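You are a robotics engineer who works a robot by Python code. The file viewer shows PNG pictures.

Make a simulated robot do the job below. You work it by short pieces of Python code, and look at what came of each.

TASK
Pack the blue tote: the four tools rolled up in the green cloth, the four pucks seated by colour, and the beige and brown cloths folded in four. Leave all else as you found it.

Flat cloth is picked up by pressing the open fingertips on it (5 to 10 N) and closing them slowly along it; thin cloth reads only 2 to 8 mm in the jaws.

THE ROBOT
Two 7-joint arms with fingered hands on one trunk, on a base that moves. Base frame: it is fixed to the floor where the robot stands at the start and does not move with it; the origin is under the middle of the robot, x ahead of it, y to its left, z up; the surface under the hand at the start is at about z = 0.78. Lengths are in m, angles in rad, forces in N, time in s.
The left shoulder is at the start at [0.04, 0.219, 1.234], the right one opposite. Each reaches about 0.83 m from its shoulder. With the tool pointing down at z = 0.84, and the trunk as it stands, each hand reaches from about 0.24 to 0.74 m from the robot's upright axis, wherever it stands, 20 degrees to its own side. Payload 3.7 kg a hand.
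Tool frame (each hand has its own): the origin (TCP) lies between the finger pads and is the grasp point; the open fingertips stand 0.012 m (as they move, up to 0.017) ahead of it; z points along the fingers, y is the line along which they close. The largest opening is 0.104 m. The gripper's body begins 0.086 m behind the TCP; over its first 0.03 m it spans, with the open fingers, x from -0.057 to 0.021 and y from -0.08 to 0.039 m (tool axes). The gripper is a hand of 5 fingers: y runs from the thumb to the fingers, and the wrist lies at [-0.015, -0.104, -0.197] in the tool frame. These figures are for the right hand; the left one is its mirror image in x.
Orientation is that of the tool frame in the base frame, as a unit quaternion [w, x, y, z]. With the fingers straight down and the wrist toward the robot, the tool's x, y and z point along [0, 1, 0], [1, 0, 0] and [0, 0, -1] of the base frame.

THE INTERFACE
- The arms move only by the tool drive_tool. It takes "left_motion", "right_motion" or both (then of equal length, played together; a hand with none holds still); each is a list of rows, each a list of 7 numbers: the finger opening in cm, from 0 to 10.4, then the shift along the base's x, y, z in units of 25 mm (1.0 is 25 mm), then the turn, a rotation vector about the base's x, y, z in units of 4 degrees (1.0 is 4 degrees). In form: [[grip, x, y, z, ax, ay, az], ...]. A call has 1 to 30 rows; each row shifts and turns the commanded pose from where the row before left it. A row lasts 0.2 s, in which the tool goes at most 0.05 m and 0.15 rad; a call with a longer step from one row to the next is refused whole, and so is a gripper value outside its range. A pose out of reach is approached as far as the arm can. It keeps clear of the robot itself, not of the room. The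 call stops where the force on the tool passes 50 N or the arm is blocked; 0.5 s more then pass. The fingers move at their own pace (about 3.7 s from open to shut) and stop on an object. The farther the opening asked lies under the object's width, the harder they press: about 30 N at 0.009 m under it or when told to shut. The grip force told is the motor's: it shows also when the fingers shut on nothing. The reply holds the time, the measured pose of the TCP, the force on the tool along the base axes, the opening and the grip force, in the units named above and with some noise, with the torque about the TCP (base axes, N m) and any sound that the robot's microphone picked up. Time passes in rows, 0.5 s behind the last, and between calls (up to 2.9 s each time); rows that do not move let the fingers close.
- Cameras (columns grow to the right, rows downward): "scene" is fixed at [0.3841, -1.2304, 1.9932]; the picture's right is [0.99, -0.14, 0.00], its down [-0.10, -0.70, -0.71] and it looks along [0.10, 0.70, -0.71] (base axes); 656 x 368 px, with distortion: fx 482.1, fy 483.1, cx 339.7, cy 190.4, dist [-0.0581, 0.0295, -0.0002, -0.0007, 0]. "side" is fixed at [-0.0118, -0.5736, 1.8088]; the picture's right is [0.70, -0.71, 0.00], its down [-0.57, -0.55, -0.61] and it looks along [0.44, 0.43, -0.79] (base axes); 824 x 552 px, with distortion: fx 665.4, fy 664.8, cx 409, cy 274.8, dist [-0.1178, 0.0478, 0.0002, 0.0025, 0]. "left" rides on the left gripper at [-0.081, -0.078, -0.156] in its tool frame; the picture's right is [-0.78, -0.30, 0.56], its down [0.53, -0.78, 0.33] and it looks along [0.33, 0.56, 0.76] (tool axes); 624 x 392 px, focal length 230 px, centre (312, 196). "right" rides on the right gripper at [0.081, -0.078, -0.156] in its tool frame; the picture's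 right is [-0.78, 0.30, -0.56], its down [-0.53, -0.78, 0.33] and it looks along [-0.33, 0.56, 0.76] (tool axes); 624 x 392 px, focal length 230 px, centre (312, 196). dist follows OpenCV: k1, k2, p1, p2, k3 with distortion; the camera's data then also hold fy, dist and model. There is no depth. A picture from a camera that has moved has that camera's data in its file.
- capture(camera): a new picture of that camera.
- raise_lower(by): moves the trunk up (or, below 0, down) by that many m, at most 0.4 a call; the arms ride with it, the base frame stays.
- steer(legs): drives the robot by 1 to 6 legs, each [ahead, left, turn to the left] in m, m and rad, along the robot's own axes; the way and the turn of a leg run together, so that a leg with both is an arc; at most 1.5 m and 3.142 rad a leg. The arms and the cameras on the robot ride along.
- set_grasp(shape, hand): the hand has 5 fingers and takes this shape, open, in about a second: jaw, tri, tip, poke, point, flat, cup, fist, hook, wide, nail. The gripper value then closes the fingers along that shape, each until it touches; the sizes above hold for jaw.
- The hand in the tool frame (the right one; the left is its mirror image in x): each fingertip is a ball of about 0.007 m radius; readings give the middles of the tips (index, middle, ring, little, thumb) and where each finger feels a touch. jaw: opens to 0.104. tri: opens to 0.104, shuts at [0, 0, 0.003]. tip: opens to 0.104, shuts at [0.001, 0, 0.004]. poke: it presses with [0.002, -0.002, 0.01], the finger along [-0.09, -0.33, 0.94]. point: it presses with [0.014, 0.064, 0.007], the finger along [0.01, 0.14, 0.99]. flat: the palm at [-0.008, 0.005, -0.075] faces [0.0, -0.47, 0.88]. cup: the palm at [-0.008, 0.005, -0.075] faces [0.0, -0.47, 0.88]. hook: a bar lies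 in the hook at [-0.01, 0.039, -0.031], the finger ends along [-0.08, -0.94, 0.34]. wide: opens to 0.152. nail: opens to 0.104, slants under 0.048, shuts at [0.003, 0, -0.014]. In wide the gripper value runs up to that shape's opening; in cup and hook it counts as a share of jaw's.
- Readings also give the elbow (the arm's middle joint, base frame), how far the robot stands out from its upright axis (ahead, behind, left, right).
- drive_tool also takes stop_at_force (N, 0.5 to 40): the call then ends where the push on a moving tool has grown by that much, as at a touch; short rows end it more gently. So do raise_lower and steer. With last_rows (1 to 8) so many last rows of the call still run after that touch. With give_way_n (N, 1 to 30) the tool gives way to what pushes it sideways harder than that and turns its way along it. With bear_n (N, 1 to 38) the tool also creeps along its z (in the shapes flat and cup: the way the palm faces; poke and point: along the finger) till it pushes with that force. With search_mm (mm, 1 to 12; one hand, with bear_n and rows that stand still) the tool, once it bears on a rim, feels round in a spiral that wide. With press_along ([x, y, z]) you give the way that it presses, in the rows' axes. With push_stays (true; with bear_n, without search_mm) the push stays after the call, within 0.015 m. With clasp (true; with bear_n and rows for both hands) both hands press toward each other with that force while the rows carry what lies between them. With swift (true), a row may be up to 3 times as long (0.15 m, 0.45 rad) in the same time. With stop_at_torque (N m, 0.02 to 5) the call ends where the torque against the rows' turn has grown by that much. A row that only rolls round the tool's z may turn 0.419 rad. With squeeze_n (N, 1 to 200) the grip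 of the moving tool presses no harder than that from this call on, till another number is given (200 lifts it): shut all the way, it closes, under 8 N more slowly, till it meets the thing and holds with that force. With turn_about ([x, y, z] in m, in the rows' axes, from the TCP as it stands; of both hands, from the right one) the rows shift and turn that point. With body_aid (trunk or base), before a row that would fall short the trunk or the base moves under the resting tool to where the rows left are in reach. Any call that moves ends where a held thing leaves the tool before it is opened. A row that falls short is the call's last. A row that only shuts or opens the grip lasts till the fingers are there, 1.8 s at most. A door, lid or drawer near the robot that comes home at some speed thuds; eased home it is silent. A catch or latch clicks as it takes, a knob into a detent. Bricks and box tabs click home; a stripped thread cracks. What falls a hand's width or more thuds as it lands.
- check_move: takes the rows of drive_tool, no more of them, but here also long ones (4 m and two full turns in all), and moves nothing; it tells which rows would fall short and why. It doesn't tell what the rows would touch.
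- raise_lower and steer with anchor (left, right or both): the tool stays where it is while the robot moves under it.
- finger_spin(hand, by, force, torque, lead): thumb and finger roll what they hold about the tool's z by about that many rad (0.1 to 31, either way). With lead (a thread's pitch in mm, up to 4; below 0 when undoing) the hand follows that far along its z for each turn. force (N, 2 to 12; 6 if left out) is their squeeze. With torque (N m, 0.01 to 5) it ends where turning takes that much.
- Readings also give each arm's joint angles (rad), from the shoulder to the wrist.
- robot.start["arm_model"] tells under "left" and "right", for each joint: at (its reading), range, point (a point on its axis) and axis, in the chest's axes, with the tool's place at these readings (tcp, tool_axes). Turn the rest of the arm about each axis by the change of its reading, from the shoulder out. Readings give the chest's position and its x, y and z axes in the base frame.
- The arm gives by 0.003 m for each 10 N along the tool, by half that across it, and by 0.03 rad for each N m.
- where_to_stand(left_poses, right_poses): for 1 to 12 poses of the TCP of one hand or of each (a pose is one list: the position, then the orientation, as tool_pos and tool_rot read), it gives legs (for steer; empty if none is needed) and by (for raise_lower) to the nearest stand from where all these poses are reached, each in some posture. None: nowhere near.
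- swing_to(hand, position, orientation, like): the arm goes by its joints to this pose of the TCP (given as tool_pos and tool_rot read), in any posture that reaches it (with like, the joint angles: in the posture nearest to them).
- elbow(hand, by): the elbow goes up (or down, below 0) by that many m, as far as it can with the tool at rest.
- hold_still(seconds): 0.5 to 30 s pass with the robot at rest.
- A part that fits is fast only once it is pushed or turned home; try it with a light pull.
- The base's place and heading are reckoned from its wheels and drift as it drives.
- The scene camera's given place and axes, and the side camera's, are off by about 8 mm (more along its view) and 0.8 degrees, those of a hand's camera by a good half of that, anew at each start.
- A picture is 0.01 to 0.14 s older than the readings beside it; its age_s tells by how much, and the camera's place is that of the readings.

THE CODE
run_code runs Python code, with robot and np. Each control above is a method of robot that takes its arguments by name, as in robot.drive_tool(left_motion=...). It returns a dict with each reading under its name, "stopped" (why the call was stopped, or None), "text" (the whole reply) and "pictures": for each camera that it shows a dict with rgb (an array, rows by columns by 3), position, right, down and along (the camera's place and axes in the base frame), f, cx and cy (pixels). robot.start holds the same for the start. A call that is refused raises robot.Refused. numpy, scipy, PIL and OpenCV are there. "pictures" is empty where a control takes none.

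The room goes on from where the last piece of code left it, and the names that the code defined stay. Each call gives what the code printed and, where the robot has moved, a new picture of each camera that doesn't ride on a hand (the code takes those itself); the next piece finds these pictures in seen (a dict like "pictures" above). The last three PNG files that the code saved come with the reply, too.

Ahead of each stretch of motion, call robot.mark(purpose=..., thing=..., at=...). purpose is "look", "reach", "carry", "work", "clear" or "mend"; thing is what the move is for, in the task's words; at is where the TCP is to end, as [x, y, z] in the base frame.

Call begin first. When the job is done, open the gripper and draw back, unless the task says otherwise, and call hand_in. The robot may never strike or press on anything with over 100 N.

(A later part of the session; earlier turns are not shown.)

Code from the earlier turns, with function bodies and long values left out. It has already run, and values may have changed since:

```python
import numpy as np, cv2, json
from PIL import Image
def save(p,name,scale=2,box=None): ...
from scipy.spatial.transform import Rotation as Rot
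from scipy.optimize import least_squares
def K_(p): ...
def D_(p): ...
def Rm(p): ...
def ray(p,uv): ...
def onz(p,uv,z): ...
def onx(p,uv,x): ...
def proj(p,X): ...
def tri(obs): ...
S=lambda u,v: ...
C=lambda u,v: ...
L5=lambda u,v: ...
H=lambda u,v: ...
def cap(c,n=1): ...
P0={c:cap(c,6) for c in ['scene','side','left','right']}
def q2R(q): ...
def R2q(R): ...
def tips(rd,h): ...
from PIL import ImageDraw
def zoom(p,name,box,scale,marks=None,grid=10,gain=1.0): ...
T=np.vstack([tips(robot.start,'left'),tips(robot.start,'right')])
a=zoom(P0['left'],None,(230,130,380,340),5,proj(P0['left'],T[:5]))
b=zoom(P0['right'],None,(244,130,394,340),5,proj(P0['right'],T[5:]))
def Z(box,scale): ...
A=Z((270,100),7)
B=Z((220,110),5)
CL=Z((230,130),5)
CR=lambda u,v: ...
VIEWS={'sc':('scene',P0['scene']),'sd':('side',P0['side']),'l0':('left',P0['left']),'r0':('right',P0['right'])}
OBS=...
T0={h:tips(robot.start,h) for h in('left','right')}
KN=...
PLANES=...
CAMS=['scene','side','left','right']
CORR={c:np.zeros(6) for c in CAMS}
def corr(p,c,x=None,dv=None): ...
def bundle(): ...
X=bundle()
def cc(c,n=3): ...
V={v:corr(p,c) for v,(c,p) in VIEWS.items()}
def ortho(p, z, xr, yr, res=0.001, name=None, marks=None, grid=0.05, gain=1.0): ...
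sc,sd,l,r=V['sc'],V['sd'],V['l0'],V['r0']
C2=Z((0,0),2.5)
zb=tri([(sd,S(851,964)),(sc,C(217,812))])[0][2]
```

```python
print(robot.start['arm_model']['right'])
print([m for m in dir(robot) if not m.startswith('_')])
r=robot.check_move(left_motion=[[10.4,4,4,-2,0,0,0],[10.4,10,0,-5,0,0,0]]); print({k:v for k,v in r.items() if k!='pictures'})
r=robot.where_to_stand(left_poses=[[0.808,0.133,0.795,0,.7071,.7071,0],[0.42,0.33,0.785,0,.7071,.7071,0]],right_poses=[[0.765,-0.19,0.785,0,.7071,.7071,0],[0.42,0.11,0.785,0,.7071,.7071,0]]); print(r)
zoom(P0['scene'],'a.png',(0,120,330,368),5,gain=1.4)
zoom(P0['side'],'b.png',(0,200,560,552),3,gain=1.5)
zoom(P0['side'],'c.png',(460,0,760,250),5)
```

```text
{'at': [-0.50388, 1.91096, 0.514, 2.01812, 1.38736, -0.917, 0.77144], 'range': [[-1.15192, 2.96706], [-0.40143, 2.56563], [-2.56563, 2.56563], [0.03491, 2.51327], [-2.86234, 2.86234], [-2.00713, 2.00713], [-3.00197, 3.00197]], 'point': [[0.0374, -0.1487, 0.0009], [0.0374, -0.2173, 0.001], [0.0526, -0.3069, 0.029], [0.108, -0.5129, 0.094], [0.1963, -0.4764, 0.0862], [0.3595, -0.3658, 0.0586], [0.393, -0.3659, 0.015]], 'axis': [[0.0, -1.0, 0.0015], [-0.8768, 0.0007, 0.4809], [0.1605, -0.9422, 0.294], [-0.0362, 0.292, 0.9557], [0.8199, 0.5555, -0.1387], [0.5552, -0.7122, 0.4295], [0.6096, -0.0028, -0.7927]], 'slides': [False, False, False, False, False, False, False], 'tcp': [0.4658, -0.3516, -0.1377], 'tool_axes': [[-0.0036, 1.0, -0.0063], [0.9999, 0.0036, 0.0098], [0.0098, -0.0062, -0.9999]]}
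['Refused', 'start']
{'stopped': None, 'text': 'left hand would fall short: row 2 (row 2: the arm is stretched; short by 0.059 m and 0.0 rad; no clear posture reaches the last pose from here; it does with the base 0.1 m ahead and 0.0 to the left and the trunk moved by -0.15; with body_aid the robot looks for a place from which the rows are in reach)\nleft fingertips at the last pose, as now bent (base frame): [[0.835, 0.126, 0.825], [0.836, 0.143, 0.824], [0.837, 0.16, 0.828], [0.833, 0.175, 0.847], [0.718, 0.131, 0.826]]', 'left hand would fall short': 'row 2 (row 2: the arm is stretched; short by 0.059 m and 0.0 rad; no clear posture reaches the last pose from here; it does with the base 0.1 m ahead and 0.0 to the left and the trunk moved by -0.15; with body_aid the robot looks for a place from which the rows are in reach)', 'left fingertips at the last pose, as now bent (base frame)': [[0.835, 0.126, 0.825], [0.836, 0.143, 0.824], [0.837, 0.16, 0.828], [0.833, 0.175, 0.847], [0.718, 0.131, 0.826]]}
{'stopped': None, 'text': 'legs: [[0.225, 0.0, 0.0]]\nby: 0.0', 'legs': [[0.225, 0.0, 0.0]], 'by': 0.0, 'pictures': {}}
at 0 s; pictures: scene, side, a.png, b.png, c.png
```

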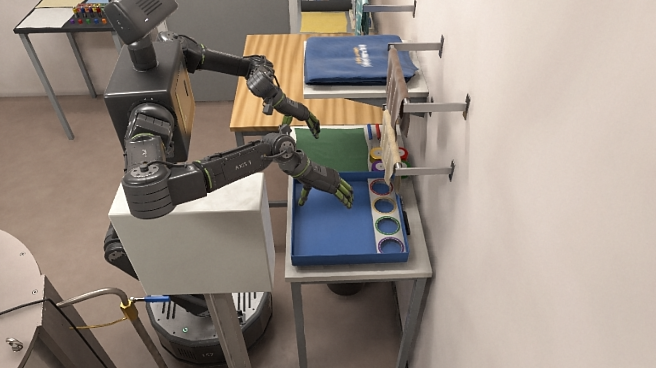

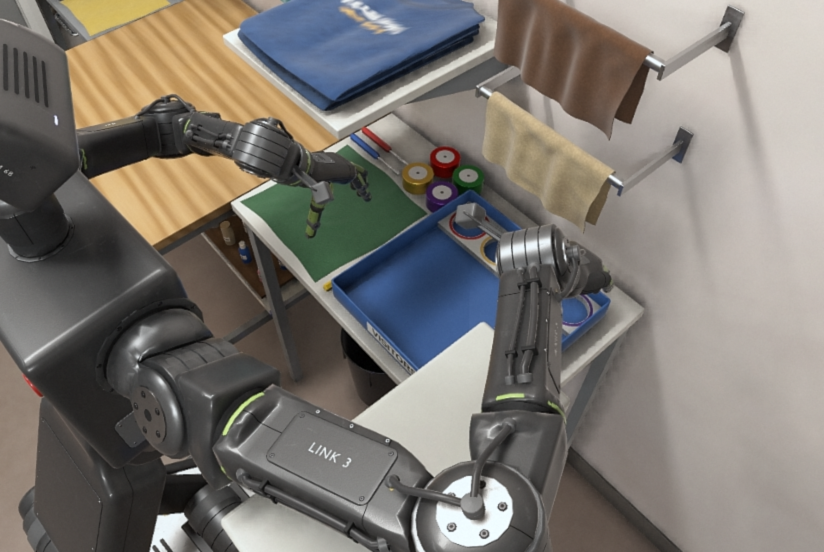

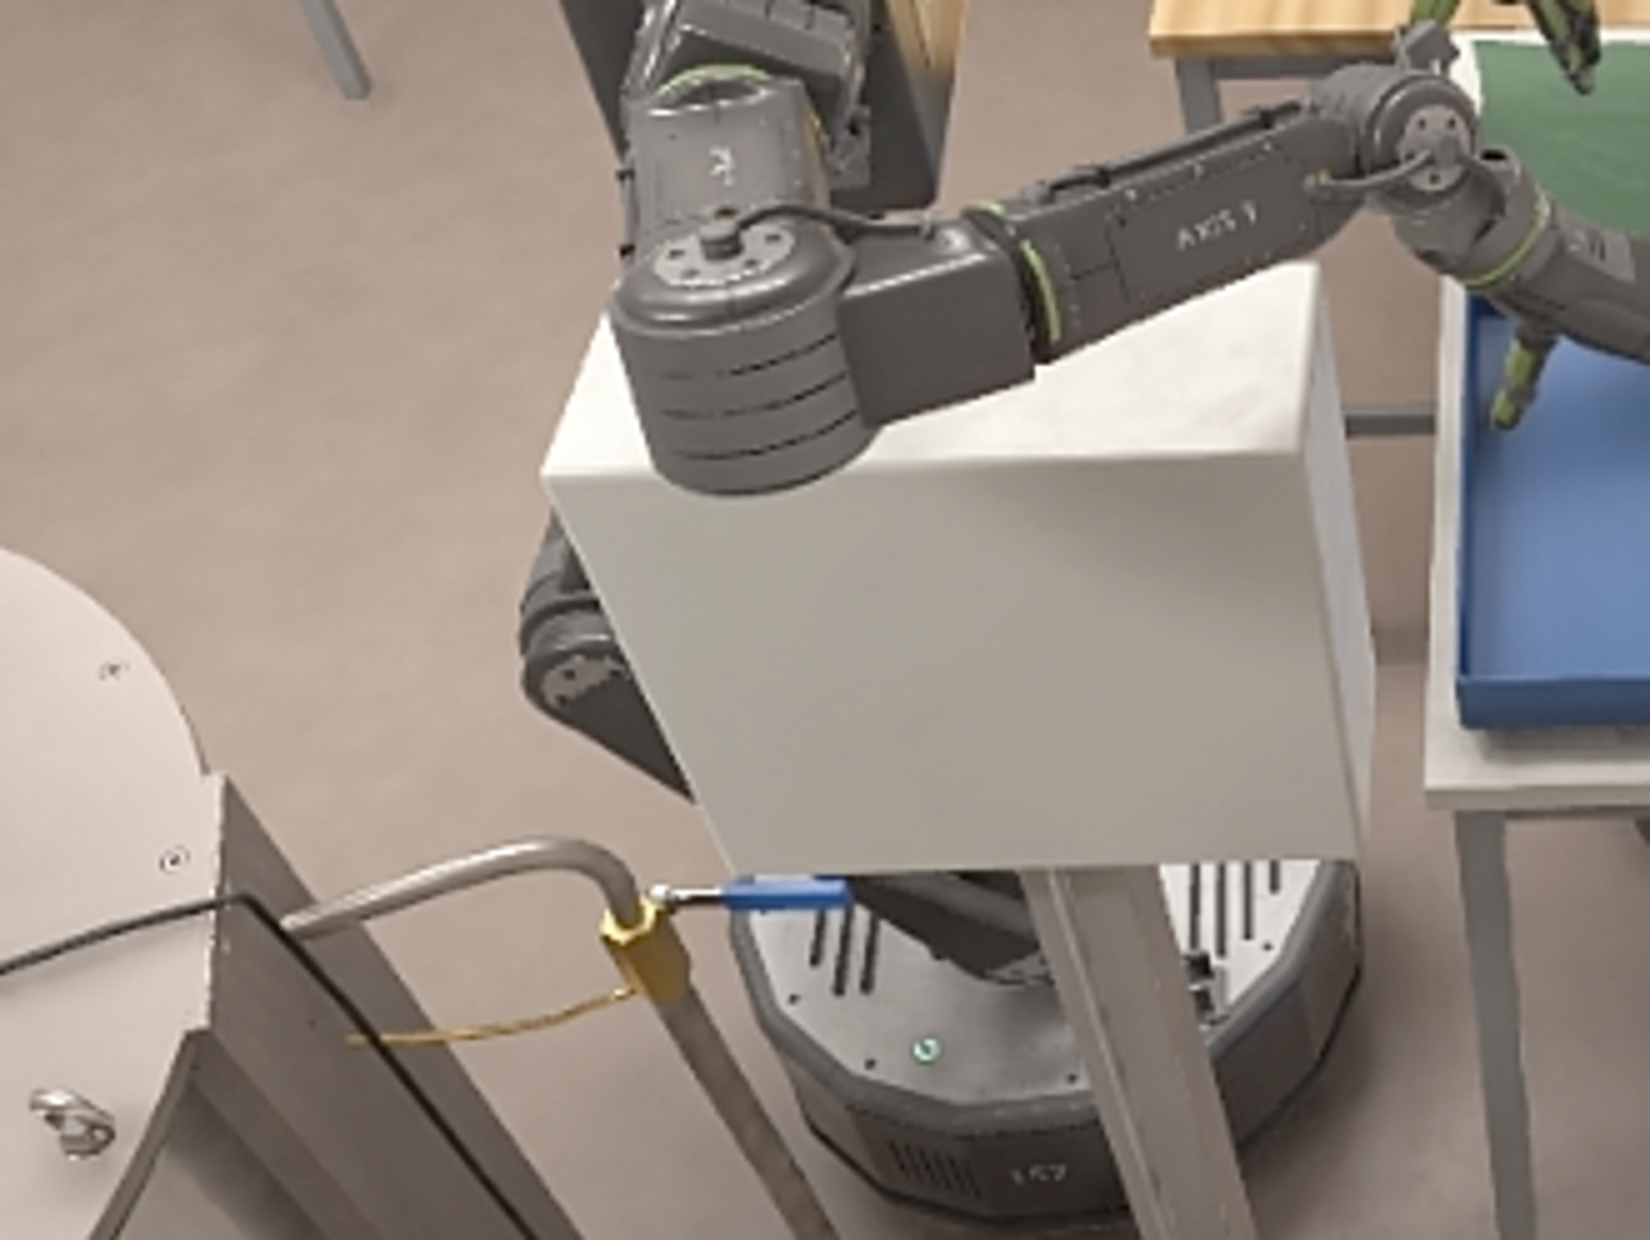

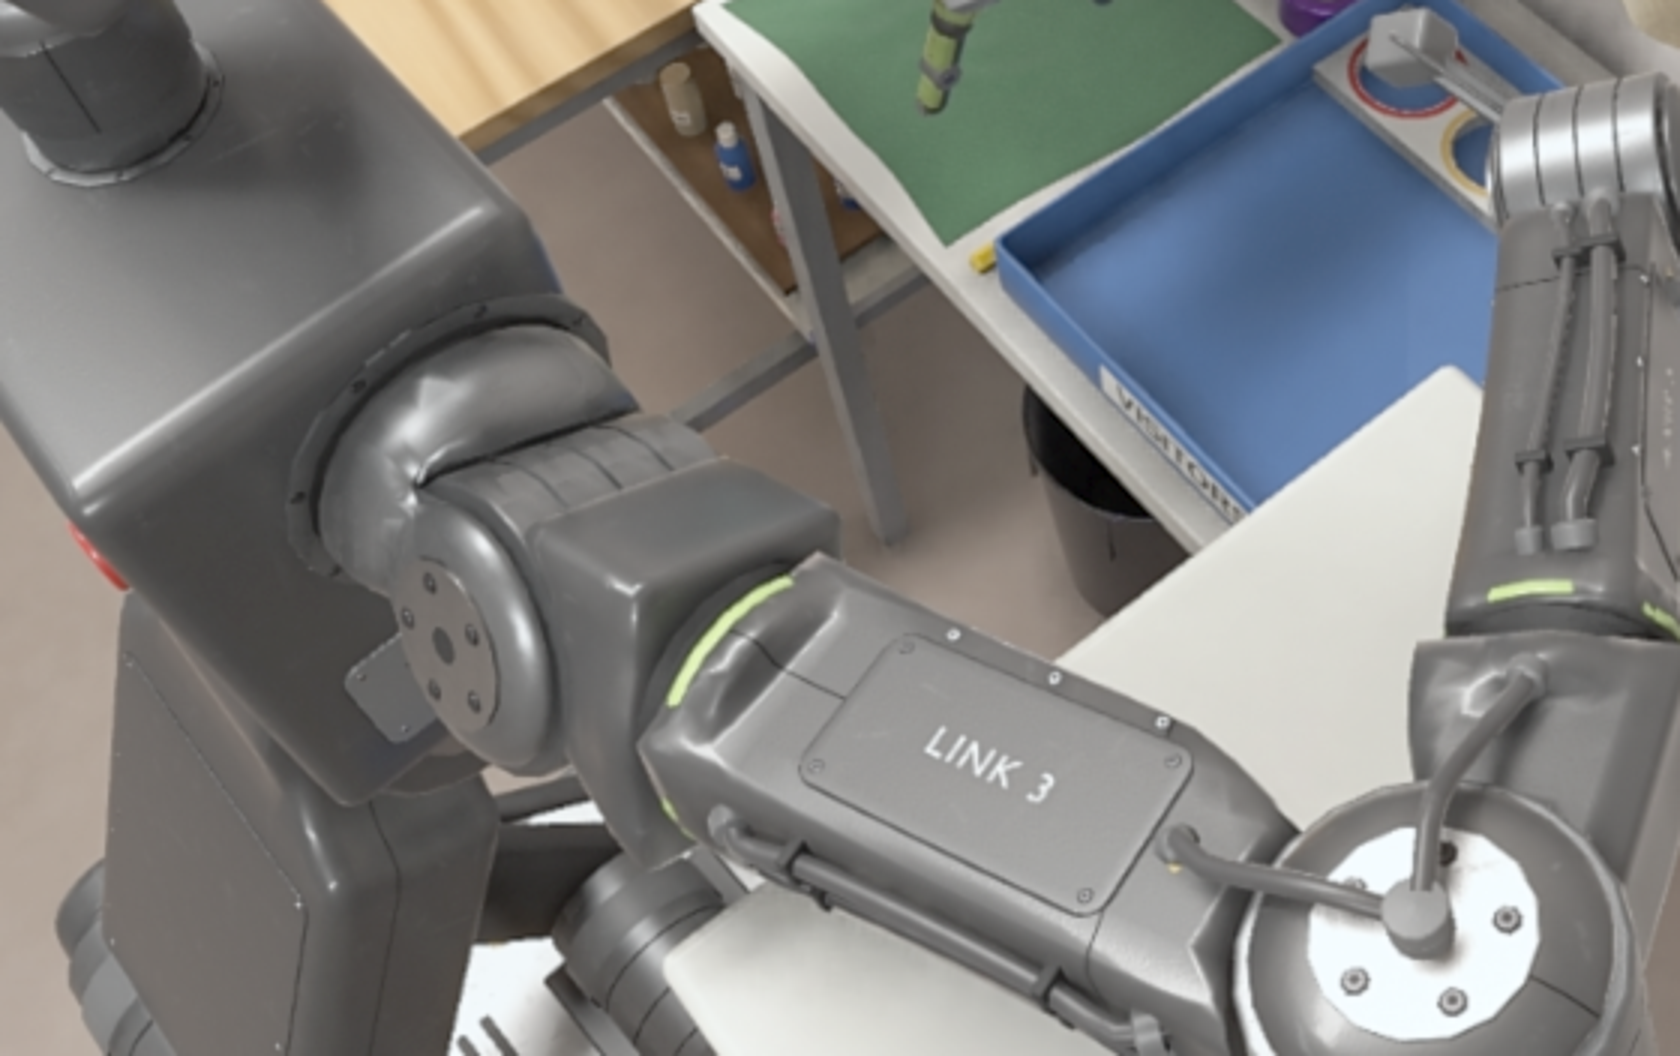

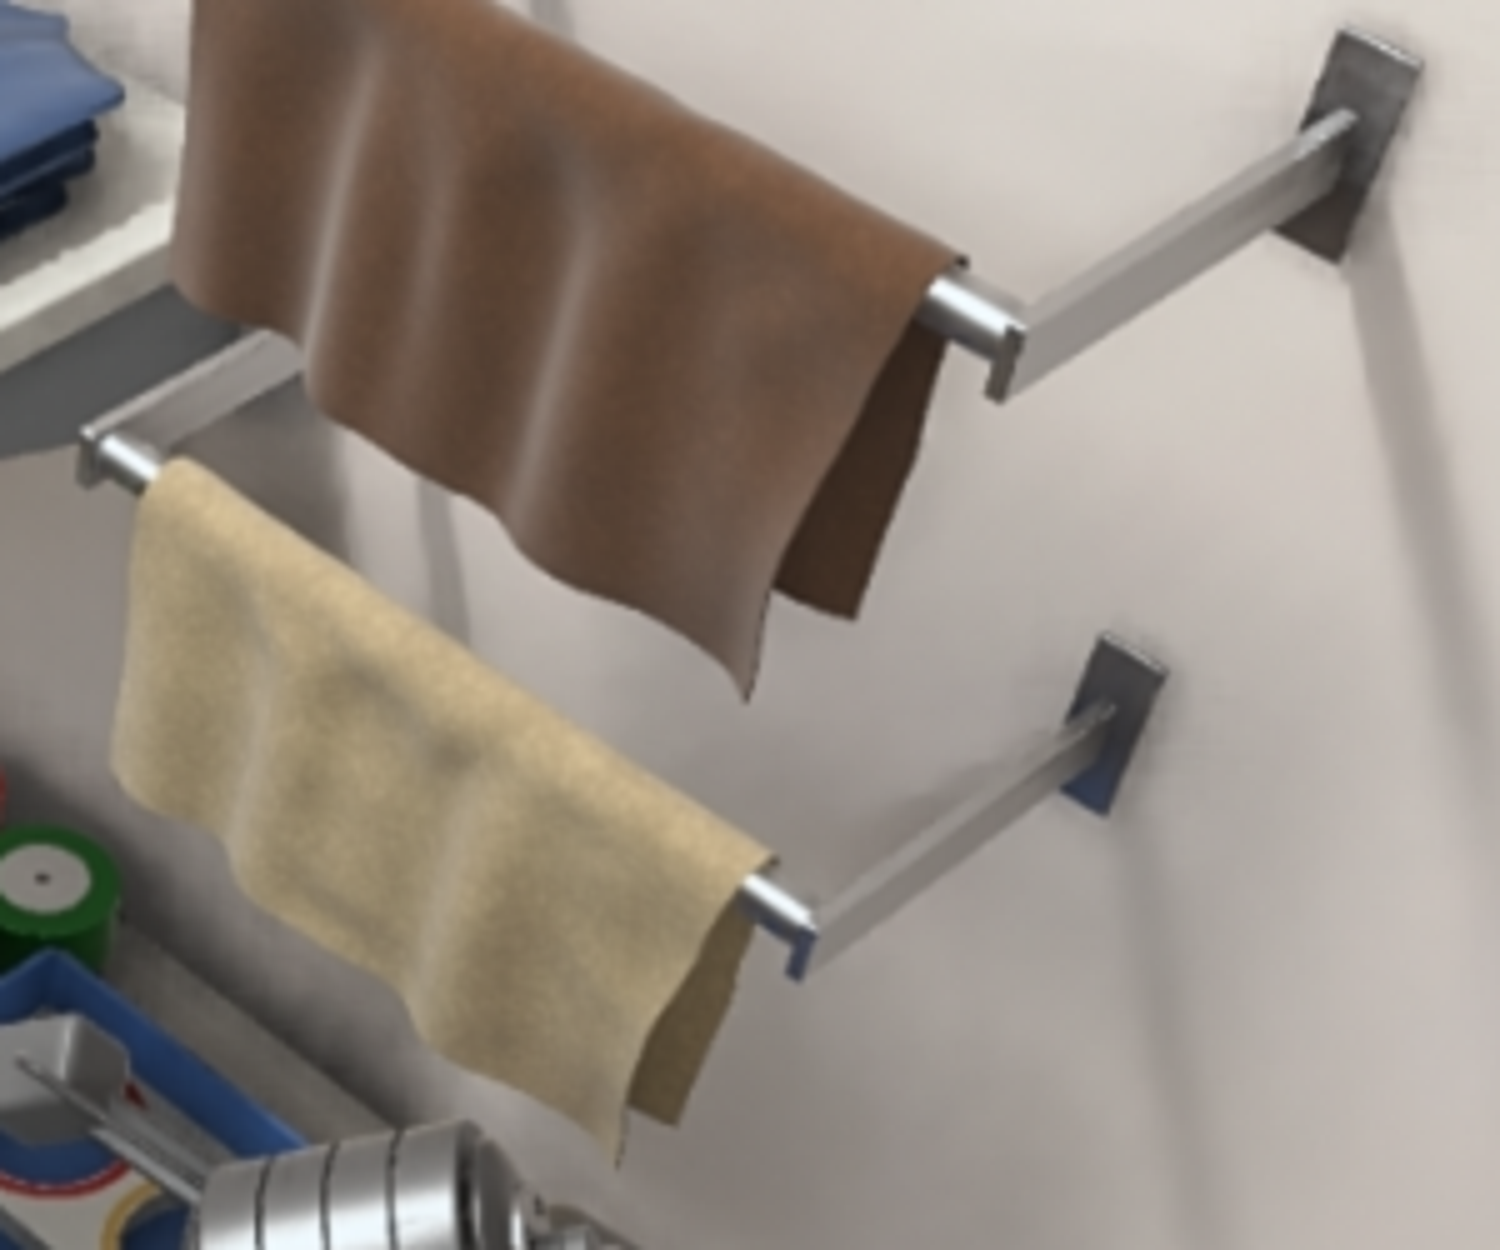

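```python
AM=robot.start['arm_model']
TH=np.radians(-4.3); RT=Rot.from_euler('z',TH).as_matrix()   # table frame (u,v,z) -> base
def W(u,v,z): return RT@np.array([u,v,z],float)
def U(p): return np.array(p,float)@RT
def rotm(a,t):
    K=np.array([[0,-a[2],a[1]],[a[2],0,-a[0]],[-a[1],a[0],0]]); return np.eye(3)+np.sin(t)*K+(1-np.cos(t))*K@K
_M={h:dict(at=np.array(AM[h]['at']),pt=np.array(AM[h]['point']),ax=np.array(AM[h]['axis'])/np.linalg.norm(AM[h]['axis'],axis=1)[:,None],rg=np.array(AM[h]['range']),tcp=np.array(AM[h]['tcp']),R=np.array(AM[h]['tool_axes']).T) for h in AM}
def fk(h,q,ch):
    m=_M[h]; R=ch[1].copy(); t=ch[0].copy(); pts=[];axs=[]
    for i in range(7):
        pts.append(R@m['pt'][i]+t); axs.append(R@m['ax'][i])
        Ri=rotm(m['ax'][i],q[i]-m['at'][i]); t=t+R@(m['pt'][i]-Ri@m['pt'][i]); R=R@Ri
    return R@m['tcp']+t,R@m['R'],np.array(pts),np.array(axs)
def ik(h,p,R,q0,ch,it=60):
    q=np.array(q0,float); rg=_M[h]['rg']
    for _ in range(it):
        pp,RR,pts,axs=fk(h,q,ch); e=np.r_[p-pp,0.3*Rot.from_matrix(R@RR.T).as_rotvec()]
        if np.abs(e).max()<2e-4: break
        J=np.vstack([np.cross(axs,pp-pts).T,0.3*axs.T]); 
        dq=J.T@np.linalg.solve(J@J.T+1e-4*np.eye(6),e)
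        lim=((q<=rg[:,0]+.031)&(dq<0))|((q>=rg[:,1]-.031)&(dq>0))
        if lim.any(): J[:,lim]=0; dq=J.T@np.linalg.solve(J@J.T+1e-4*np.eye(6),e)
        dq*=min(1,0.3/np.abs(dq).max()); q=np.clip(q+dq,rg[:,0]+.03,rg[:,1]-.03)
    return q,np.abs(e).max()
def chest(rd): return np.array(rd['chest position']),np.array(rd['chest axes']).T
def chest_at(x,y,hd,dz): 
    R=Rot.from_euler('z',hd).as_matrix(); return np.array([x,y,1.2336+dz])+R@np.array([.002,-.001,0]),R
BOXES={'shelf':((.447,.072,1.142),(.83,.405,1.225)),'brk1':((.62,.09,1.10),(.83,.115,1.142)),'brk1b':((.72,.09,1.04),(.83,.115,1.142)),'brk2':((.62,.36,1.10),(.83,.39,1.142)),'brk2b':((.72,.36,1.04),(.83,.39,1.142)),
'wbox':((.02,-.445,.76),(.353,-.323,1.197)),'wall':((.828,-2,0),(1,2,2)),'table':((.379,-.333,.755),(.828,.413,.778)),'wood':((.136,.415,.745),(.75,1.22,.778)),
'rail1':((.677,-.27,1.128),(.697,.025,1.152)),'rail2':((.677,-.27,1.328),(.697,.025,1.352)),'beige':((.668,-.245,1.018),(.715,0,1.15)),'brown':((.668,-.245,1.205),(.715,0,1.35)),
'rb1':((.68,-.272,1.126),(.83,-.262,1.154)),'rb2':((.68,.017,1.126),(.83,.027,1.154)),'rb3':((.68,-.272,1.326),(.83,-.262,1.354)),'rb4':((.68,.017,1.326),(.83,.027,1.354))}
def spheres(h,q,ch):
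    p,R,pts,axs=fk(h,q,ch); s=1 if h=='right' else -1; o=[]
    def seg(a,b,r,n,nm): 
        for t in np.linspace(0,1,n): o.append((a+(b-a)*t,r,nm))
    seg(pts[1],pts[3],.06,7,'upper'); seg(pts[3],pts[4],.06,3,'elbow'); seg(pts[4],pts[5],.045,5,'fore'); seg(pts[5]-.015*axs[5],pts[5]+.015*axs[5],.046,2,'wrist')
    T=lambda a:p+R@(np.array(a)*[s,1,1])
    seg(pts[6],T([-.017,-.025,-.1]),.04,4,'hand'); seg(T([-.03,.02,-.07]),T([0,.02,-.07]),.025,2,'knuckle'); o.append((T([.081,-.078,-.156]),.028,'cam'))
    return o
def clear(h,q,ch,skip=()):
    sp=spheres(h,q,ch); Pn=np.array([s[0] for s in sp])@RT; rr=np.array([s[1] for s in sp]); best=(9,'','')
    for k,(lo,hi) in BOXES.items():
        if k in skip: continue
        d=np.linalg.norm(np.maximum(np.maximum(np.array(lo)-Pn,Pn-np.array(hi)),0),axis=1)-rr; i=d.argmin()
        if d[i]<best[0]: best=(round(float(d[i]),3),k,sp[i][2])
    return best
R0=np.array([[0,1,0],[1,0,0],[0,0,-1.]])
def ori(yaw=0,pitch=0,roll=0):
    # degrees; yaw about z from table u axis; pitch>0: fingers point forward (toward the finger side); roll>0: about closing axis (fingers point to the left)
    return RT@Rot.from_euler('ZYX',[yaw,-pitch,roll],degrees=True).as_matrix()@R0
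def family(h,p,R,ch,q0,skip=(),n=26):
    q,e=ik(h,p,R,q0,ch,150); out=[]
    if e>1e-3: return out
    for sg in(1,-1):
        qq=q.copy(); prev=None
        for _ in range(n):
            pp,RR,pts,axs=fk(h,qq,ch); out.append((pts[3],qq.copy(),clear(h,qq,ch,skip)))
            J=np.vstack([np.cross(axs,pp-pts).T,axs.T]); nv=np.linalg.svd(J)[2][-1]
            nv=nv*(sg*np.sign(nv[2]) if prev is None else np.sign(nv@prev)); prev=nv
            q2,e=ik(h,p,R,np.clip(qq+.2*nv,_M[h]['rg'][:,0]+.03,_M[h]['rg'][:,1]-.03),ch)
            if e>1e-3 or np.linalg.norm(q2-qq)<.05: break
            qq=q2
        if sg==1: out=out[::-1]
    return out
ch0=chest(robot.start)
for h in AM: print(h,fk(h,robot.start[h+'_joint angles'],ch0)[0],clear(h,robot.start[h+'_joint angles'],ch0))
QL=np.array([0.9,0.4,-0.9,1.3,0.5,-1.2,0.9]); QR=QL*[1,1,-1,1,-1,1,-1]
print(fk('left',QL,ch0)[:2],fk('right',QR,ch0)[:2])
for k in X: print(k,U(X[k]))
```

```text
left [0.4259 0.0329 1.0028] (0.025, 'shelf', 'hand')
right [ 0.4681 -0.3534  1.094 ] (0.009, 'wbox', 'upper')
(array([0.629 , 0.143 , 0.8883]), array([[-0.1702,  0.9853, -0.0072],
       [ 0.9769,  0.1678, -0.1329],
       [-0.1298, -0.0297, -0.9911]])) (array([ 0.4375, -0.7359,  1.0326]), array([[ 0.3911,  0.8919, -0.2268],
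       [ 0.7183, -0.45  , -0.5307],
       [-0.5755,  0.0447, -0.8166]]))
ypuck [0.7167 0.1938 0.8126]
rpuck [0.7964 0.1942 0.8123]
gpuck [0.7942 0.1189 0.8122]
ppuck [0.7175 0.1187 0.8127]
tote_FL [0.7552 0.0738 0.8269]
tote_NL [0.4027 0.0734 0.8271]
tote_FR [ 0.7532 -0.2902  0.8271]
tote_NR [ 0.4006 -0.2896  0.8271]
table_FR [ 0.827  -0.3309  0.7775]
table_NR [ 0.3795 -0.3317  0.7775]
table_NL [0.3797 0.4143 0.7774]
cl_NL [0.3966 0.4044 0.7773]
cl_NR [0.3935 0.1234 0.7774]
cl_FR [0.676  0.1154 0.7773]
cl_FL [0.6805 0.3965 0.7774]
rring [0.7077 0.0269 0.7976]
yring [ 0.707  -0.0628  0.7974]
gring [ 0.707  -0.1536  0.7975]
pring [ 0.7069 -0.2436  0.7976]
shelf_NR [0.4465 0.0702 1.1587]
beigebarR [ 0.6857 -0.2666  1.1499]
beigeC [ 0.6842 -0.2342  1.0182]
blue_end [0.7016 0.4056 0.7874]
red_end [0.7372 0.4077 0.7855]
blue_neck [0.6988 0.3069 0.7889]
red_neck [0.7307 0.3033 0.7931]
yel_end [0.398  0.0973 0.7822]
plate_NL [0.6646 0.0704 0.7971]
at 0 s; pictures: none, as the robot has not moved
```

```python
QR=QL.copy(); print(fk('right',QR,ch0)[0])
KEY=[('left','blue',W(.70,.35,.787),ori()),('left','red',W(.735,.35,.787),ori()),('left','yellow+',W(.45,.11,.787),ori(90)),('left','yellow-',W(.45,.11,.787),ori(-90)),
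('right','yellow+',W(.45,.11,.787),ori(90)),
('left','cNL',W(.41,.37,.787),ori()),('right','cNR',W(.41,.15,.787),ori()),('left','cFL',W(.67,.37,.787),ori()),('right','cFR',W(.67,.15,.787),ori()),('left','cUp',W(.55,.37,.88),ori()),('right','cUp',W(.55,.15,.88),ori()),
('right','black',W(.785,-.13,.787),ori(0,5,20)),('left','rpuck',W(.79,.194,.80),ori(-70,0,20)),('right','rpuck',W(.79,.194,.80),ori(70,0,-20)),('left','pring',W(.707,-.243,.81),ori(-60)),('right','pring',W(.707,-.243,.81),ori(60)),('right','roll',W(.45,-.1,.81),ori())]
for (u,v,dz) in [(.15,.10,-.15),(.15,.10,-.08)]:
    b=W(u,v,0); ch=chest_at(b[0],b[1],0,dz); print('STAND',u,v,dz,b)
    for h,nm,p,R in KEY:
        f=family(h,p,R,ch,QL,skip=('table',),n=14)
        if not f: print(h,nm,'unreachable'); continue
        bi=max(f,key=lambda a:a[2][0]); ok=[a for a in f if a[2][0]>0.0]
        print(h,nm,'best',bi[2],'elbow',U(bi[0]).round(2),'q',bi[1].round(2),'ok %d/%d'%(len(ok),len(f)), 'z ok',(round(min(a[0][2] for a in ok),2),round(max(a[0][2] for a in ok),2)) if ok else None)
```

```text
[ 0.629  -0.1434  0.8883]
STAND 0.15 0.1 -0.15 [0.1571 0.0885 0.    ]
left blue best (0.061, 'wood', 'knuckle') elbow [0.37 0.23 0.85] q [ 0.63 -0.37  0.43  1.68 -0.29 -1.53 -0.5 ] ok 25/26 z ok (np.float64(0.82), np.float64(1.18))
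left red best (0.048, 'wall', 'knuckle') elbow [0.39 0.23 0.87] q [ 0.73 -0.37  0.49  1.52 -0.33 -1.45 -0.5 ] ok 25/26 z ok (np.float64(0.84), np.float64(1.16))
left yellow+ unreachable
left yellow- best (0.11, 'shelf', 'wrist') elbow [0.41 0.5  0.97] q [ 1.12  0.6  -1.46  2.15  1.28 -1.01 -0.16] ok 14/23 z ok (np.float64(0.78), np.float64(1.11))
right yellow+ best (0.119, 'shelf', 'wrist') elbow [ 0.31 -0.14  0.78] q [ 0.26  0.13 -0.48  2.24  0.81 -1.87 -0.54] ok 23/23 z ok (np.float64(0.78), np.float64(1.2))
left cNL unreachable
right cNR best (0.095, 'beige', 'upper') elbow [ 0.51 -0.07  1.02] q [ 1.37 -0.01 -1.87  2.3   0.78 -1.97  2.35] ok 5/9 z ok (np.float64(1.02), np.float64(1.12))
left cFL best (0.055, 'wood', 'knuckle') elbow [0.36 0.23 0.84] q [ 0.58 -0.37  0.47  1.8  -0.26 -1.6  -0.58] ok 24/27 z ok (np.float64(0.81), np.float64(1.17))
right cFR best (0.077, 'brk1', 'wrist') elbow [0.34 0.02 0.83] q [ 0.46 -0.37 -0.37  1.62 -0.45 -1.6   0.38] ok 22/23 z ok (np.float64(0.83), np.float64(1.2))
left cUp best (0.014, 'shelf', 'wrist') elbow [0.3  0.51 0.86] q [ 0.46  0.6  -0.16  2.32  0.63 -1.92  0.49] ok 21/21 z ok (np.float64(0.84), np.float64(1.19))
right cUp best (0.01, 'shelf', 'wrist') elbow [ 0.51 -0.14  1.  ] q [ 1.3   0.22 -1.35  2.07  0.74 -1.96  1.65] ok 6/15 z ok (np.float64(1.0), np.float64(1.13))
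right black best (0.003, 'wall', 'knuckle') elbow [ 0.44 -0.03  0.89] q [ 0.85 -0.26  0.87  1.43 -0.08 -1.46 -0.57] ok 14/28 z ok (np.float64(0.84), np.float64(1.14))
left rpuck best (0.002, 'wall', 'knuckle') elbow [0.42 0.23 0.91] q [ 0.89 -0.37  0.33  1.1   0.07 -1.47 -1.45] ok 20/26 z ok (np.float64(0.9), np.float64(1.08))
right rpuck best (0.002, 'wall', 'knuckle') elbow [0.44 0.02 0.91] q [ 0.88 -0.37 -0.05  0.99  0.11 -1.25 -1.01] ok 19/23 z ok (np.float64(0.91), np.float64(1.14))
left pring unreachable
right pring best (0.038, 'beige', 'wrist') elbow [ 0.44 -0.2   0.89] q [ 0.79  0.3   0.49  1.24  0.54 -1.98 -1.29] ok 5/26 z ok (np.float64(0.89), np.float64(0.89))
right roll unreachable
STAND 0.15 0.1 -0.08 [0.1571 0.0885 0.    ]
left blue best (0.061, 'wood', 'knuckle') elbow [0.35 0.23 0.91] q [ 0.53 -0.37  0.47  1.58 -0.24 -1.34 -0.53] ok 25/26 z ok (np.float64(0.88), np.float64(1.19))
left red best (0.048, 'wall', 'knuckle') elbow [0.38 0.23 0.93] q [ 0.65 -0.37  0.54  1.41 -0.3  -1.26 -0.53] ok 24/26 z ok (np.float64(0.89), np.float64(1.17))
left yellow+ unreachable
left yellow- best (0.109, 'shelf', 'wrist') elbow [0.37 0.49 0.97] q [ 0.81  0.56 -1.32  2.04  1.12 -1.06 -0.33] ok 20/27 z ok (np.float64(0.84), np.float64(1.11))
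right yellow+ best (0.116, 'shelf', 'wrist') elbow [ 0.25 -0.13  0.84] q [ 0.08  0.09 -0.44  2.12  0.68 -1.73 -0.79] ok 26/28 z ok (np.float64(0.84), np.float64(1.2))
left cNL unreachable
right cNR best (0.148, 'wbox', 'upper') elbow [0.06 0.   0.9 ] q [-0.55 -0.37 -0.8   2.18 -0.94 -1.33  0.43] ok 10/10 z ok (np.float64(0.84), np.float64(0.9))
left cFL best (0.055, 'wood', 'knuckle') elbow [0.33 0.23 0.9 ] q [ 0.48 -0.37  0.51  1.7  -0.2  -1.4  -0.6 ] ok 27/27 z ok (np.float64(0.86), np.float64(1.2))
right cFR best (0.077, 'brk1', 'wrist') elbow [0.32 0.01 0.89] q [ 0.35 -0.37 -0.33  1.52 -0.49 -1.38  0.4 ] ok 21/22 z ok (np.float64(0.88), np.float64(1.2))
left cUp best (0.018, 'shelf', 'wrist') elbow [0.26 0.35 0.85] q [ 0.23  0.07  0.13  2.29  0.16 -1.88 -0.1 ] ok 28/28 z ok (np.float64(0.85), np.float64(1.23))
right cUp best (0.01, 'shelf', 'wrist') elbow [ 0.46 -0.14  0.97] q [ 0.9   0.19 -1.22  2.04  0.32 -1.98  1.39] ok 8/15 z ok (np.float64(0.97), np.float64(1.14))
right black best (0.003, 'wall', 'knuckle') elbow [ 0.43 -0.04  0.94] q [ 0.77 -0.23  0.9   1.3  -0.   -1.3  -0.63] ok 14/28 z ok (np.float64(0.89), np.float64(1.14))
left rpuck best (0.002, 'wall', 'knuckle') elbow [0.41 0.23 0.97] q [ 0.84 -0.37  0.41  0.97  0.05 -1.3  -1.56] ok 17/26 z ok (np.float64(0.95), np.float64(1.07))
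right rpuck best (0.002, 'wall', 'knuckle') elbow [0.43 0.02 0.97] q [ 0.83 -0.37 -0.    0.85  0.1  -1.07 -1.09] ok 22/22 z ok (np.float64(0.97), np.float64(1.15))
left pring unreachable
right pring best (0.039, 'beige', 'wrist') elbow [ 0.43 -0.19  0.94] q [ 0.72  0.26  0.57  1.14  0.47 -1.84 -1.42] ok 7/27 z ok (np.float64(0.94), np.float64(0.95))
right roll unreachable
at 0 s; pictures: none, as the robot has not moved
```

```python
from scipy.spatial.transform import Slerp
ST=dict(robot.start); LOG=[]
GR={'left':10.4,'right':10.4}
def upd(r,quiet=False):
    for k,v in r.items():
        if k!='pictures': ST[k]=v
    LOG.append({k:v for k,v in r.items() if k!='pictures'})
    if not quiet: show(r)
    return r
def pose(h): return np.array(ST[h+'_tool_pos'],float),q2R(ST[h+'_tool_rot'])
def ypr(R):
    e=Rot.from_matrix(RT.T@R@R0.T).as_euler('ZYX',degrees=True); return np.array([e[0],-e[1],e[2]]).round(1)
KNOWN=set(robot.start)|{'pictures'}
def show(r):
    print('t',r.get('t'),'stopped:',r.get('stopped'),'| base',ST['robot x, y, heading'],'chest z',ST['chest position'][2])
    for h in('left','right'):
        p,R=pose(h); print(' ',h,'uvz',U(p),'ypr',ypr(R),'F',ST[h+'_ft_force'],'w',ST[h+'_grip_width'],'gf',ST[h+'_finger_force'],'elb',U(ST[h+'_elbow']).round(2),'q',np.round(ST[h+'_joint angles'],2),clear(h,ST[h+'_joint angles'],chest(ST),('table','wood')))
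    ex={k:v for k,v in r.items() if k not in KNOWN}
    if ex: print('  ',ex)
    ls=[x for x in r.get('text','').split('\n') if x.split(':')[0] not in r]
    if ls: print('  TEXT',ls)
def path(h,wps,v=0.035,w=0.13,n=None,ease=True,start=None):
    # wps: list of (pos, R or None, grip cm or None); smooth path through them -> list of (p,R,g)
    p0,Rs=pose(h) if start is None else start; ps=[p0];Rl=[Rs];gs=[GR[h]]
    for p,R,g in wps: ps.append(np.array(p,float) if p is not None else ps[-1]); Rl.append(Rl[-1] if R is None else R); gs.append(gs[-1] if g is None else g)
    ps=np.array(ps); c=[max(np.linalg.norm(ps[i+1]-ps[i])/v,Rot.from_matrix(Rl[i+1]@Rl[i].T).magnitude()/w,1e-3) for i in range(len(wps))]
    s=np.r_[0,np.cumsum(c)]; 
    if n is None: n=max(1,int(np.ceil(s[-1]*(1.25 if ease else 1))))
    t=np.arange(1,n+1)/n
    if ease and n>3:
        a=.2; t=np.where(t<a,t*t/(2*a*(1-a)),np.where(t>1-a,1-(1-t)**2/(2*a*(1-a)),(t-a/2)/(1-a)))
    t=np.clip(t*s[-1],0,s[-1])
    if len(wps)>1:
        from scipy.interpolate import PchipInterpolator
        pp=PchipInterpolator(s,ps)(t)
    else: pp=ps[0]+(ps[1]-ps[0])*(t/s[-1])[:,None]
    RR=Slerp(s,Rot.from_matrix(np.array(Rl)))(t).as_matrix()
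    gg=[gs[min(len(wps),max(1,int(np.searchsorted(s,x-1e-9))))] for x in t]
    return list(zip(pp,RR,gg))
def rows(h,pl,start=None):
    p,R=pose(h) if start is None else start; o=[]
    for pp,RR,g in pl:
        o.append([float(g)]+list(map(float,(pp-p)/.025))+list(map(float,Rot.from_matrix(RR@R.T).as_rotvec(degrees=True)/4))); p,R=pp,RR
    return o
def sim(h,pl,ch=None,q=None,skip=('table','wood'),verbose=True):
    ch=chest(ST) if ch is None else ch; q=np.array(ST[h+'_joint angles']) if q is None else q; worst=(9,);em=0
    for i,(p,R,g) in enumerate(pl):
        q,e=ik(h,p,R,q,ch); em=max(em,e); c=clear(h,q,ch,skip)
        if c[0]<worst[0]: worst=c+(i,)
    if verbose: print(' sim',h,len(pl),'rows worst',worst,'ikerr %.4f'%em,'elbow',U(fk(h,q,ch)[2][3]).round(2),'q',q.round(2))
    return q
def mk(left=None,right=None):
    d={'left':left,'right':right}; n=max(len(x) for x in d.values() if x); kw={}
    for h,pl in d.items():
        if pl: pl=list(pl)+[pl[-1]]*(n-len(pl)); kw[h+'_motion']=rows(h,pl)
    return kw
def chk(left=None,right=None):
    for h,pl in(('left',left),('right',right)):
        if pl: sim(h,pl)
    r=robot.check_move(**mk(left,right)); print(' check:',[x for x in r['text'].split('\n') if 'fingertips' not in x])
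def run(left=None,right=None,quiet=False,**kw):
    m=mk(left,right); r=robot.drive_tool(**m,**kw)
    for h in GR:
        if h+'_motion' in m: GR[h]=m[h+'_motion'][-1][0]
    return upd(r,quiet)
def still(h,g,n=1,**kw):
    r=robot.drive_tool(**{h+'_motion':[[g,0,0,0,0,0,0]]*n},**kw); GR[h]=g; return upd(r)
def mark(purpose,thing,at): robot.mark(purpose=purpose,thing=thing,at=[float(x) for x in at])
def jsim(h,q0,q1,ch,skip=()):
    o=[]
    for t in np.linspace(0,1,21):
        q=q0+(q1-q0)*t; o.append(clear(h,q,ch,skip)+(round(t,2),tuple(U(fk(h,q,ch)[0]).round(2))))
    return min(o[2:]),min(x[-1][2] for x in o)
plA=path('left',[([.40,.17,.94],ori(),4.0)]); chk(plA); qa=sim('left',plA)
ch1=chest_at(.09,.095,0,0); print(clear('left',qa,ch1),clear('right',ST['right_joint angles'],ch1))
qr0=np.array(ST['right_joint angles'])
for tgt,R in [(W(.47,.06,.98),ori(90)),(W(.50,0,.98),ori(70)),(W(.55,-.05,.98),ori(30))]:
    for el,q,c in family('right',tgt,R,ch1,QL,n=14)[::2]: print(U(tgt),U(el).round(2),q.round(2),c,jsim('right',qr0,q,ch1)[0][:4])
```

```text
sim left 6 rows worst (0.029, 'shelf', 'hand', 0) ikerr 0.0000 elbow [0.16 0.48 1.1 ] q [ 0.79  0.93 -1.09  2.34  0.53 -1.48  1.16]
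 check: ['every row is in reach']
 sim left 6 rows worst (0.029, 'shelf', 'hand', 0) ikerr 0.0000 elbow [0.16 0.48 1.1 ] q [ 0.79  0.93 -1.09  2.34  0.53 -1.48  1.16]
(0.026, 'shelf', 'wrist') (0.041, 'wbox', 'upper')
[0.47 0.06 0.98] [ 0.31 -0.15  0.97] [ 0.49  0.17 -0.27  2.02  1.01 -1.97 -0.64] (0.029, 'shelf', 'hand') (-0.06, 'wbox', 'upper', np.float64(0.3))
[0.47 0.06 0.98] [ 0.32 -0.21  0.99] [ 0.57  0.37 -0.45  2.02  1.17 -1.76 -0.53] (0.029, 'shelf', 'hand') (-0.06, 'wbox', 'upper', np.float64(0.35))
[0.47 0.06 0.98] [ 0.34 -0.25  1.03] [ 0.7   0.55 -0.65  2.02  1.3  -1.55 -0.45] (0.008, 'wbox', 'upper') (-0.06, 'wbox', 'upper', np.float64(0.35))
[0.47 0.06 0.98] [ 0.35 -0.29  1.08] [ 0.86  0.69 -0.89  2.02  1.41 -1.34 -0.41] (-0.025, 'wbox', 'upper') (-0.06, 'wbox', 'upper', np.float64(0.4))
[0.47 0.06 0.98] [ 0.36 -0.3   1.1 ] [ 0.96  0.74 -1.02  2.02  1.46 -1.25 -0.4 ] (-0.036, 'wbox', 'upper') (-0.06, 'wbox', 'upper', np.float64(0.4))
[0.47 0.06 0.98] [ 0.37 -0.31  1.15] [ 1.17  0.81 -1.28  2.02  1.55 -1.07 -0.38] (-0.04, 'wbox', 'upper') (-0.06, 'wbox', 'upper', np.float64(0.45))
[0.47 0.06 0.98] [ 0.38 -0.32  1.2 ] [ 1.39  0.83 -1.55  2.02  1.65 -0.91 -0.39] (-0.034, 'wbox', 'upper') (-0.06, 'wbox', 'upper', np.float64(0.45))
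[0.47 0.06 0.98] [ 0.39 -0.31  1.24] [ 1.61  0.82 -1.82  2.02  1.75 -0.75 -0.42] (-0.005, 'wbox', 'upper') (-0.06, 'wbox', 'upper', np.float64(0.45))
[0.47 0.06 0.98] [ 0.39 -0.3   1.28] [ 1.82  0.76 -2.08  2.02  1.9  -0.59 -0.48] (0.029, 'shelf', 'hand') (-0.06, 'wbox', 'elbow', np.float64(0.4))
[0.47 0.06 0.98] [ 0.39 -0.28  1.32] [ 1.98  0.68 -2.28  2.02  2.1  -0.45 -0.62] (0.029, 'shelf', 'hand') (-0.06, 'wbox', 'upper', np.float64(0.4))
[0.47 0.06 0.98] [ 0.39 -0.26  1.35] [ 2.08  0.59 -2.43  2.02  2.36 -0.34 -0.82] (0.029, 'shelf', 'hand') (-0.06, 'wbox', 'elbow', np.float64(0.35))
[ 0.5  -0.    0.98] [ 0.29 -0.17  0.96] [ 0.43  0.21 -0.09  2.08  0.88 -1.96 -0.54] (0.079, 'shelf', 'hand') (-0.06, 'wbox', 'upper', np.float64(0.3))
[ 0.5  -0.    0.98] [ 0.3  -0.23  0.98] [ 0.47  0.42 -0.25  2.08  1.04 -1.77 -0.4 ] (0.035, 'wbox', 'upper') (-0.06, 'wbox', 'upper', np.float64(0.35))
[ 0.5  -0.    0.98] [ 0.3  -0.28  1.02] [ 0.55  0.63 -0.44  2.08  1.17 -1.55 -0.3 ] (-0.018, 'wbox', 'upper') (-0.06, 'wbox', 'upper', np.float64(0.4))
[ 0.5  -0.    0.98] [ 0.31 -0.32  1.07] [ 0.69  0.8  -0.67  2.08  1.28 -1.35 -0.22] (-0.057, 'wbox', 'upper') (-0.06, 'wbox', 'upper', np.float64(0.45))
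[ 0.5  -0.    0.98] [ 0.32 -0.34  1.11] [ 0.88  0.92 -0.93  2.08  1.36 -1.17 -0.17] (-0.06, 'wbox', 'upper') (-0.06, 'wbox', 'upper', np.float64(0.5))
[ 0.5  -0.    0.98] [ 0.33 -0.35  1.14] [ 0.99  0.96 -1.06  2.08  1.39 -1.09 -0.16] (-0.06, 'wbox', 'upper') (-0.06, 'wbox', 'upper', np.float64(0.5))
[ 0.5  -0.    0.98] [ 0.33 -0.36  1.17] [ 1.21  1.01 -1.35  2.08  1.45 -0.95 -0.13] (-0.06, 'wbox', 'upper') (-0.06, 'wbox', 'upper', np.float64(0.55))
[ 0.5  -0.    0.98] [ 0.34 -0.36  1.21] [ 1.45  1.02 -1.63  2.08  1.51 -0.82 -0.11] (-0.045, 'wbox', 'upper') (-0.06, 'wbox', 'upper', np.float64(0.55))
[ 0.5  -0.    0.98] [ 0.34 -0.35  1.25] [ 1.69  1.   -1.92  2.08  1.57 -0.68 -0.11] (-0.014, 'wbox', 'elbow') (-0.06, 'wbox', 'elbow', np.float64(0.5))
[ 0.5  -0.    0.98] [ 0.35 -0.34  1.29] [ 1.9   0.93 -2.19  2.08  1.66 -0.53 -0.12] (0.021, 'wbox', 'elbow') (-0.06, 'wbox', 'elbow', np.float64(0.45))
[ 0.5  -0.    0.98] [ 0.36 -0.32  1.33] [ 2.08  0.82 -2.44  2.08  1.8  -0.36 -0.18] (0.061, 'wbox', 'elbow') (-0.06, 'wbox', 'elbow', np.float64(0.4))
[ 0.55 -0.05  0.98] [ 0.28 -0.05  0.96] [ 0.43 -0.17  0.21  2.12  0.14 -1.98 -0.55] (0.061, 'beige', 'knuckle') (-0.06, 'wbox', 'upper', np.float64(0.25))
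[ 0.55 -0.05  0.98] [ 0.28 -0.09  0.95] [ 0.4  -0.03  0.12  2.12  0.27 -1.95 -0.39] (0.061, 'beige', 'knuckle') (-0.06, 'wbox', 'upper', np.float64(0.25))
[ 0.55 -0.05  0.98] [ 0.28 -0.16  0.95] [ 0.39  0.18 -0.02  2.12  0.46 -1.86 -0.16] (0.061, 'beige', 'knuckle') (-0.06, 'wbox', 'upper', np.float64(0.3))
[ 0.55 -0.05  0.98] [ 0.28 -0.22  0.98] [ 0.42  0.4  -0.17  2.12  0.62 -1.74  0.05] (0.039, 'wbox', 'upper') (-0.06, 'wbox', 'upper', np.float64(0.35))
[ 0.55 -0.05  0.98] [ 0.29 -0.28  1.01] [ 0.48  0.62 -0.35  2.12  0.76 -1.59  0.24] (-0.018, 'wbox', 'upper') (-0.06, 'wbox', 'upper', np.float64(0.4))
[ 0.55 -0.05  0.98] [ 0.3  -0.32  1.06] [ 0.61  0.81 -0.57  2.12  0.85 -1.42  0.39] (-0.06, 'wbox', 'upper') (-0.06, 'wbox', 'upper', np.float64(0.45))
[ 0.55 -0.05  0.98] [ 0.31 -0.35  1.11] [ 0.79  0.95 -0.82  2.12  0.92 -1.28  0.52] (-0.06, 'wbox', 'upper') (-0.06, 'wbox', 'upper', np.float64(0.5))
[ 0.55 -0.05  0.98] [ 0.31 -0.36  1.13] [ 0.89  0.99 -0.96  2.12  0.94 -1.21  0.57] (-0.06, 'wbox', 'upper') (-0.06, 'wbox', 'upper', np.float64(0.55))
[ 0.55 -0.05  0.98] [ 0.32 -0.37  1.17] [ 1.12  1.05 -1.24  2.12  0.97 -1.09  0.66] (-0.06, 'wbox', 'upper') (-0.06, 'wbox', 'upper', np.float64(0.55))
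[ 0.55 -0.05  0.98] [ 0.32 -0.37  1.2 ] [ 1.36  1.08 -1.53  2.12  0.99 -0.99  0.74] (-0.06, 'wbox', 'elbow') (-0.06, 'wbox', 'elbow', np.float64(0.55))
[ 0.55 -0.05  0.98] [ 0.33 -0.37  1.24] [ 1.6   1.06 -1.82  2.12  1.   -0.88  0.83] (-0.031, 'wbox', 'elbow') (-0.06, 'wbox', 'elbow', np.float64(0.55))
[ 0.55 -0.05  0.98] [ 0.34 -0.36  1.27] [ 1.84  1.02 -2.1   2.12  1.   -0.77  0.93] (0.001, 'wbox', 'elbow') (-0.06, 'wbox', 'elbow', np.float64(0.5))
[ 0.55 -0.05  0.98] [ 0.34 -0.34  1.31] [ 2.04  0.92 -2.37  2.12  0.97 -0.63  1.06] (0.037, 'wbox', 'elbow') (-0.06, 'wbox', 'elbow', np.float64(0.45))
[ 0.55 -0.05  0.98] [ 0.35 -0.32  1.34] [ 2.16  0.83 -2.53  2.12  0.92 -0.53  1.2 ] (0.061, 'beige', 'knuckle') (-0.06, 'wbox', 'elbow', np.float64(0.4))
at 0 s; pictures: scene, side
```

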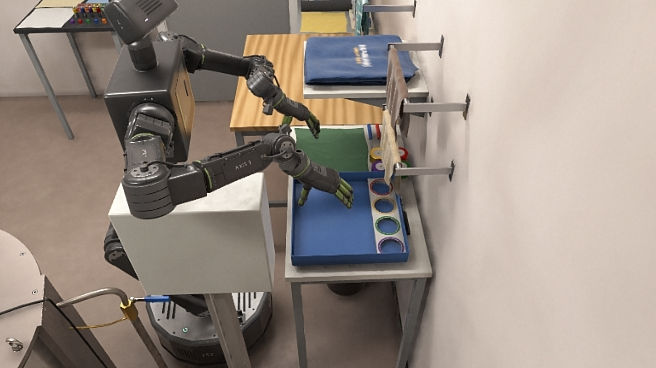

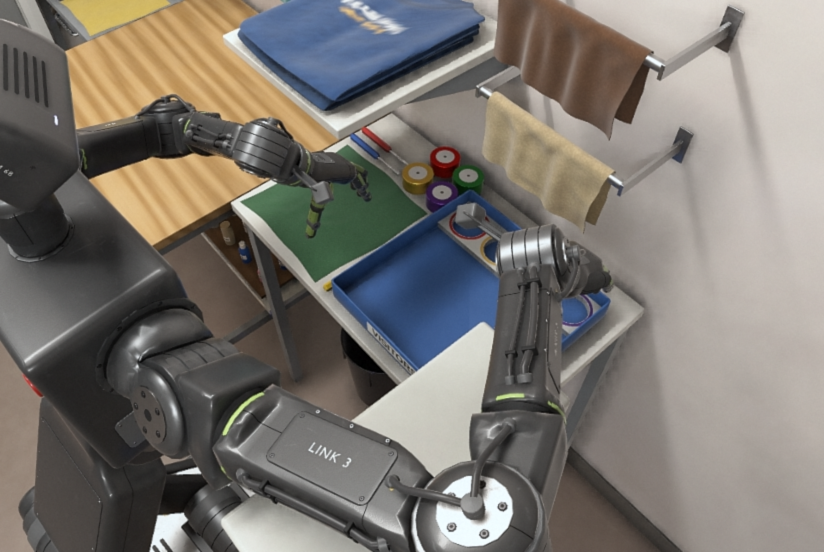

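```python
Zb=Z((0,120),5)
rim=[(728,920),(752,1000),(800,1050),(860,1095),(960,1130),(1090,1125),(1250,1040),(1320,985),(1358,910)]
for z in(.1,.15,.2,.25,.3):
    print(z,[round(float(np.linalg.norm(onz(sc,Zb(*p),z)[:2])),3) for p in rim])
print('bottom',[round(float(np.linalg.norm(onz(sc,Zb(*p),.02)[:2])),3) for p in [(800,1115),(890,1195),(1040,1225),(1245,1155),(1345,1040)]])
print('wood leg',[U(onz(sc,Zb(1195,75),z)) for z in(.72,)], 'bar',U(onz(sc,Zb(1390,415),.15)))
Zs=Z((0,200),3)
print('table leg L foot',U(onz(sd,Zs(895,545),0)),'bin',U(onz(sd,Zs(1105,612),0)),[U(onz(sd,Zs(*p),.28)) for p in[(1025,400),(1060,480),(1130,522)]])
print('low bar',[U(onz(sd,Zs(*p),z)) for p in[(690,410),(900,285)] for z in(.1,.15,.2)])
print('pole',[U(onx(sc,Zb(*p),.165)) for p in[(1090,880),(1190,1230)]])
for uv in [(185,775),(280,652),(385,690)]: print('black plate',U(onz(V['r0'],H(*uv),0.0)))
for uv in [(1142,552),(1248,520),(1248,675)]: print('black plate',U(onz(V['l0'],H(*uv),0.0)))
zoom(P0['left'],'a.png',(200,280,624,392),4,gain=1.5); zoom(P0['right'],'b.png',(0,240,260,392),5,gain=1.5)
```

```text
0.1 [0.297, 0.262, 0.23, 0.208, 0.192, 0.19, 0.21, 0.244, 0.268]
0.15 [0.275, 0.252, 0.229, 0.218, 0.214, 0.219, 0.233, 0.259, 0.274]
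0.2 [0.257, 0.246, 0.234, 0.233, 0.238, 0.248, 0.256, 0.276, 0.282]
0.25 [0.244, 0.245, 0.243, 0.25, 0.264, 0.276, 0.281, 0.296, 0.295]
0.3 [0.237, 0.25, 0.256, 0.271, 0.29, 0.305, 0.307, 0.317, 0.31]
bottom [0.252, 0.237, 0.231, 0.244, 0.262]
wood leg [array([0.1614, 0.4376, 0.72  ])] bar [0.2791 0.5887 0.15  ]
table leg L foot [0.4044 0.3745 0.    ] bin [0.5205 0.1771 0.    ] [array([0.5215, 0.2724, 0.28  ]), array([0.4945, 0.1865, 0.28  ]), array([0.5148, 0.1142, 0.28  ])]
low bar [array([0.3129, 0.5831, 0.1   ]), array([0.3046, 0.5493, 0.15  ]), array([0.2964, 0.5155, 0.2   ]), array([0.5658, 0.5709, 0.1   ]), array([0.5501, 0.5375, 0.15  ]), array([0.5344, 0.5041, 0.2   ])]
pole [array([ 0.197 , -0.4192,  0.8227]), array([ 0.1972, -0.4225,  0.3986])]
black plate [ 0.1173 -0.2887  0.    ]
black plate [ 0.3204 -0.2926  0.    ]
black plate [ 0.3345 -0.5144  0.    ]
black plate [ 0.3355 -0.2913  0.    ]
black plate [ 0.3388 -0.4284  0.    ]
black plate [ 0.1548 -0.2963  0.    ]
at 0 s; pictures: a.png, b.png
```

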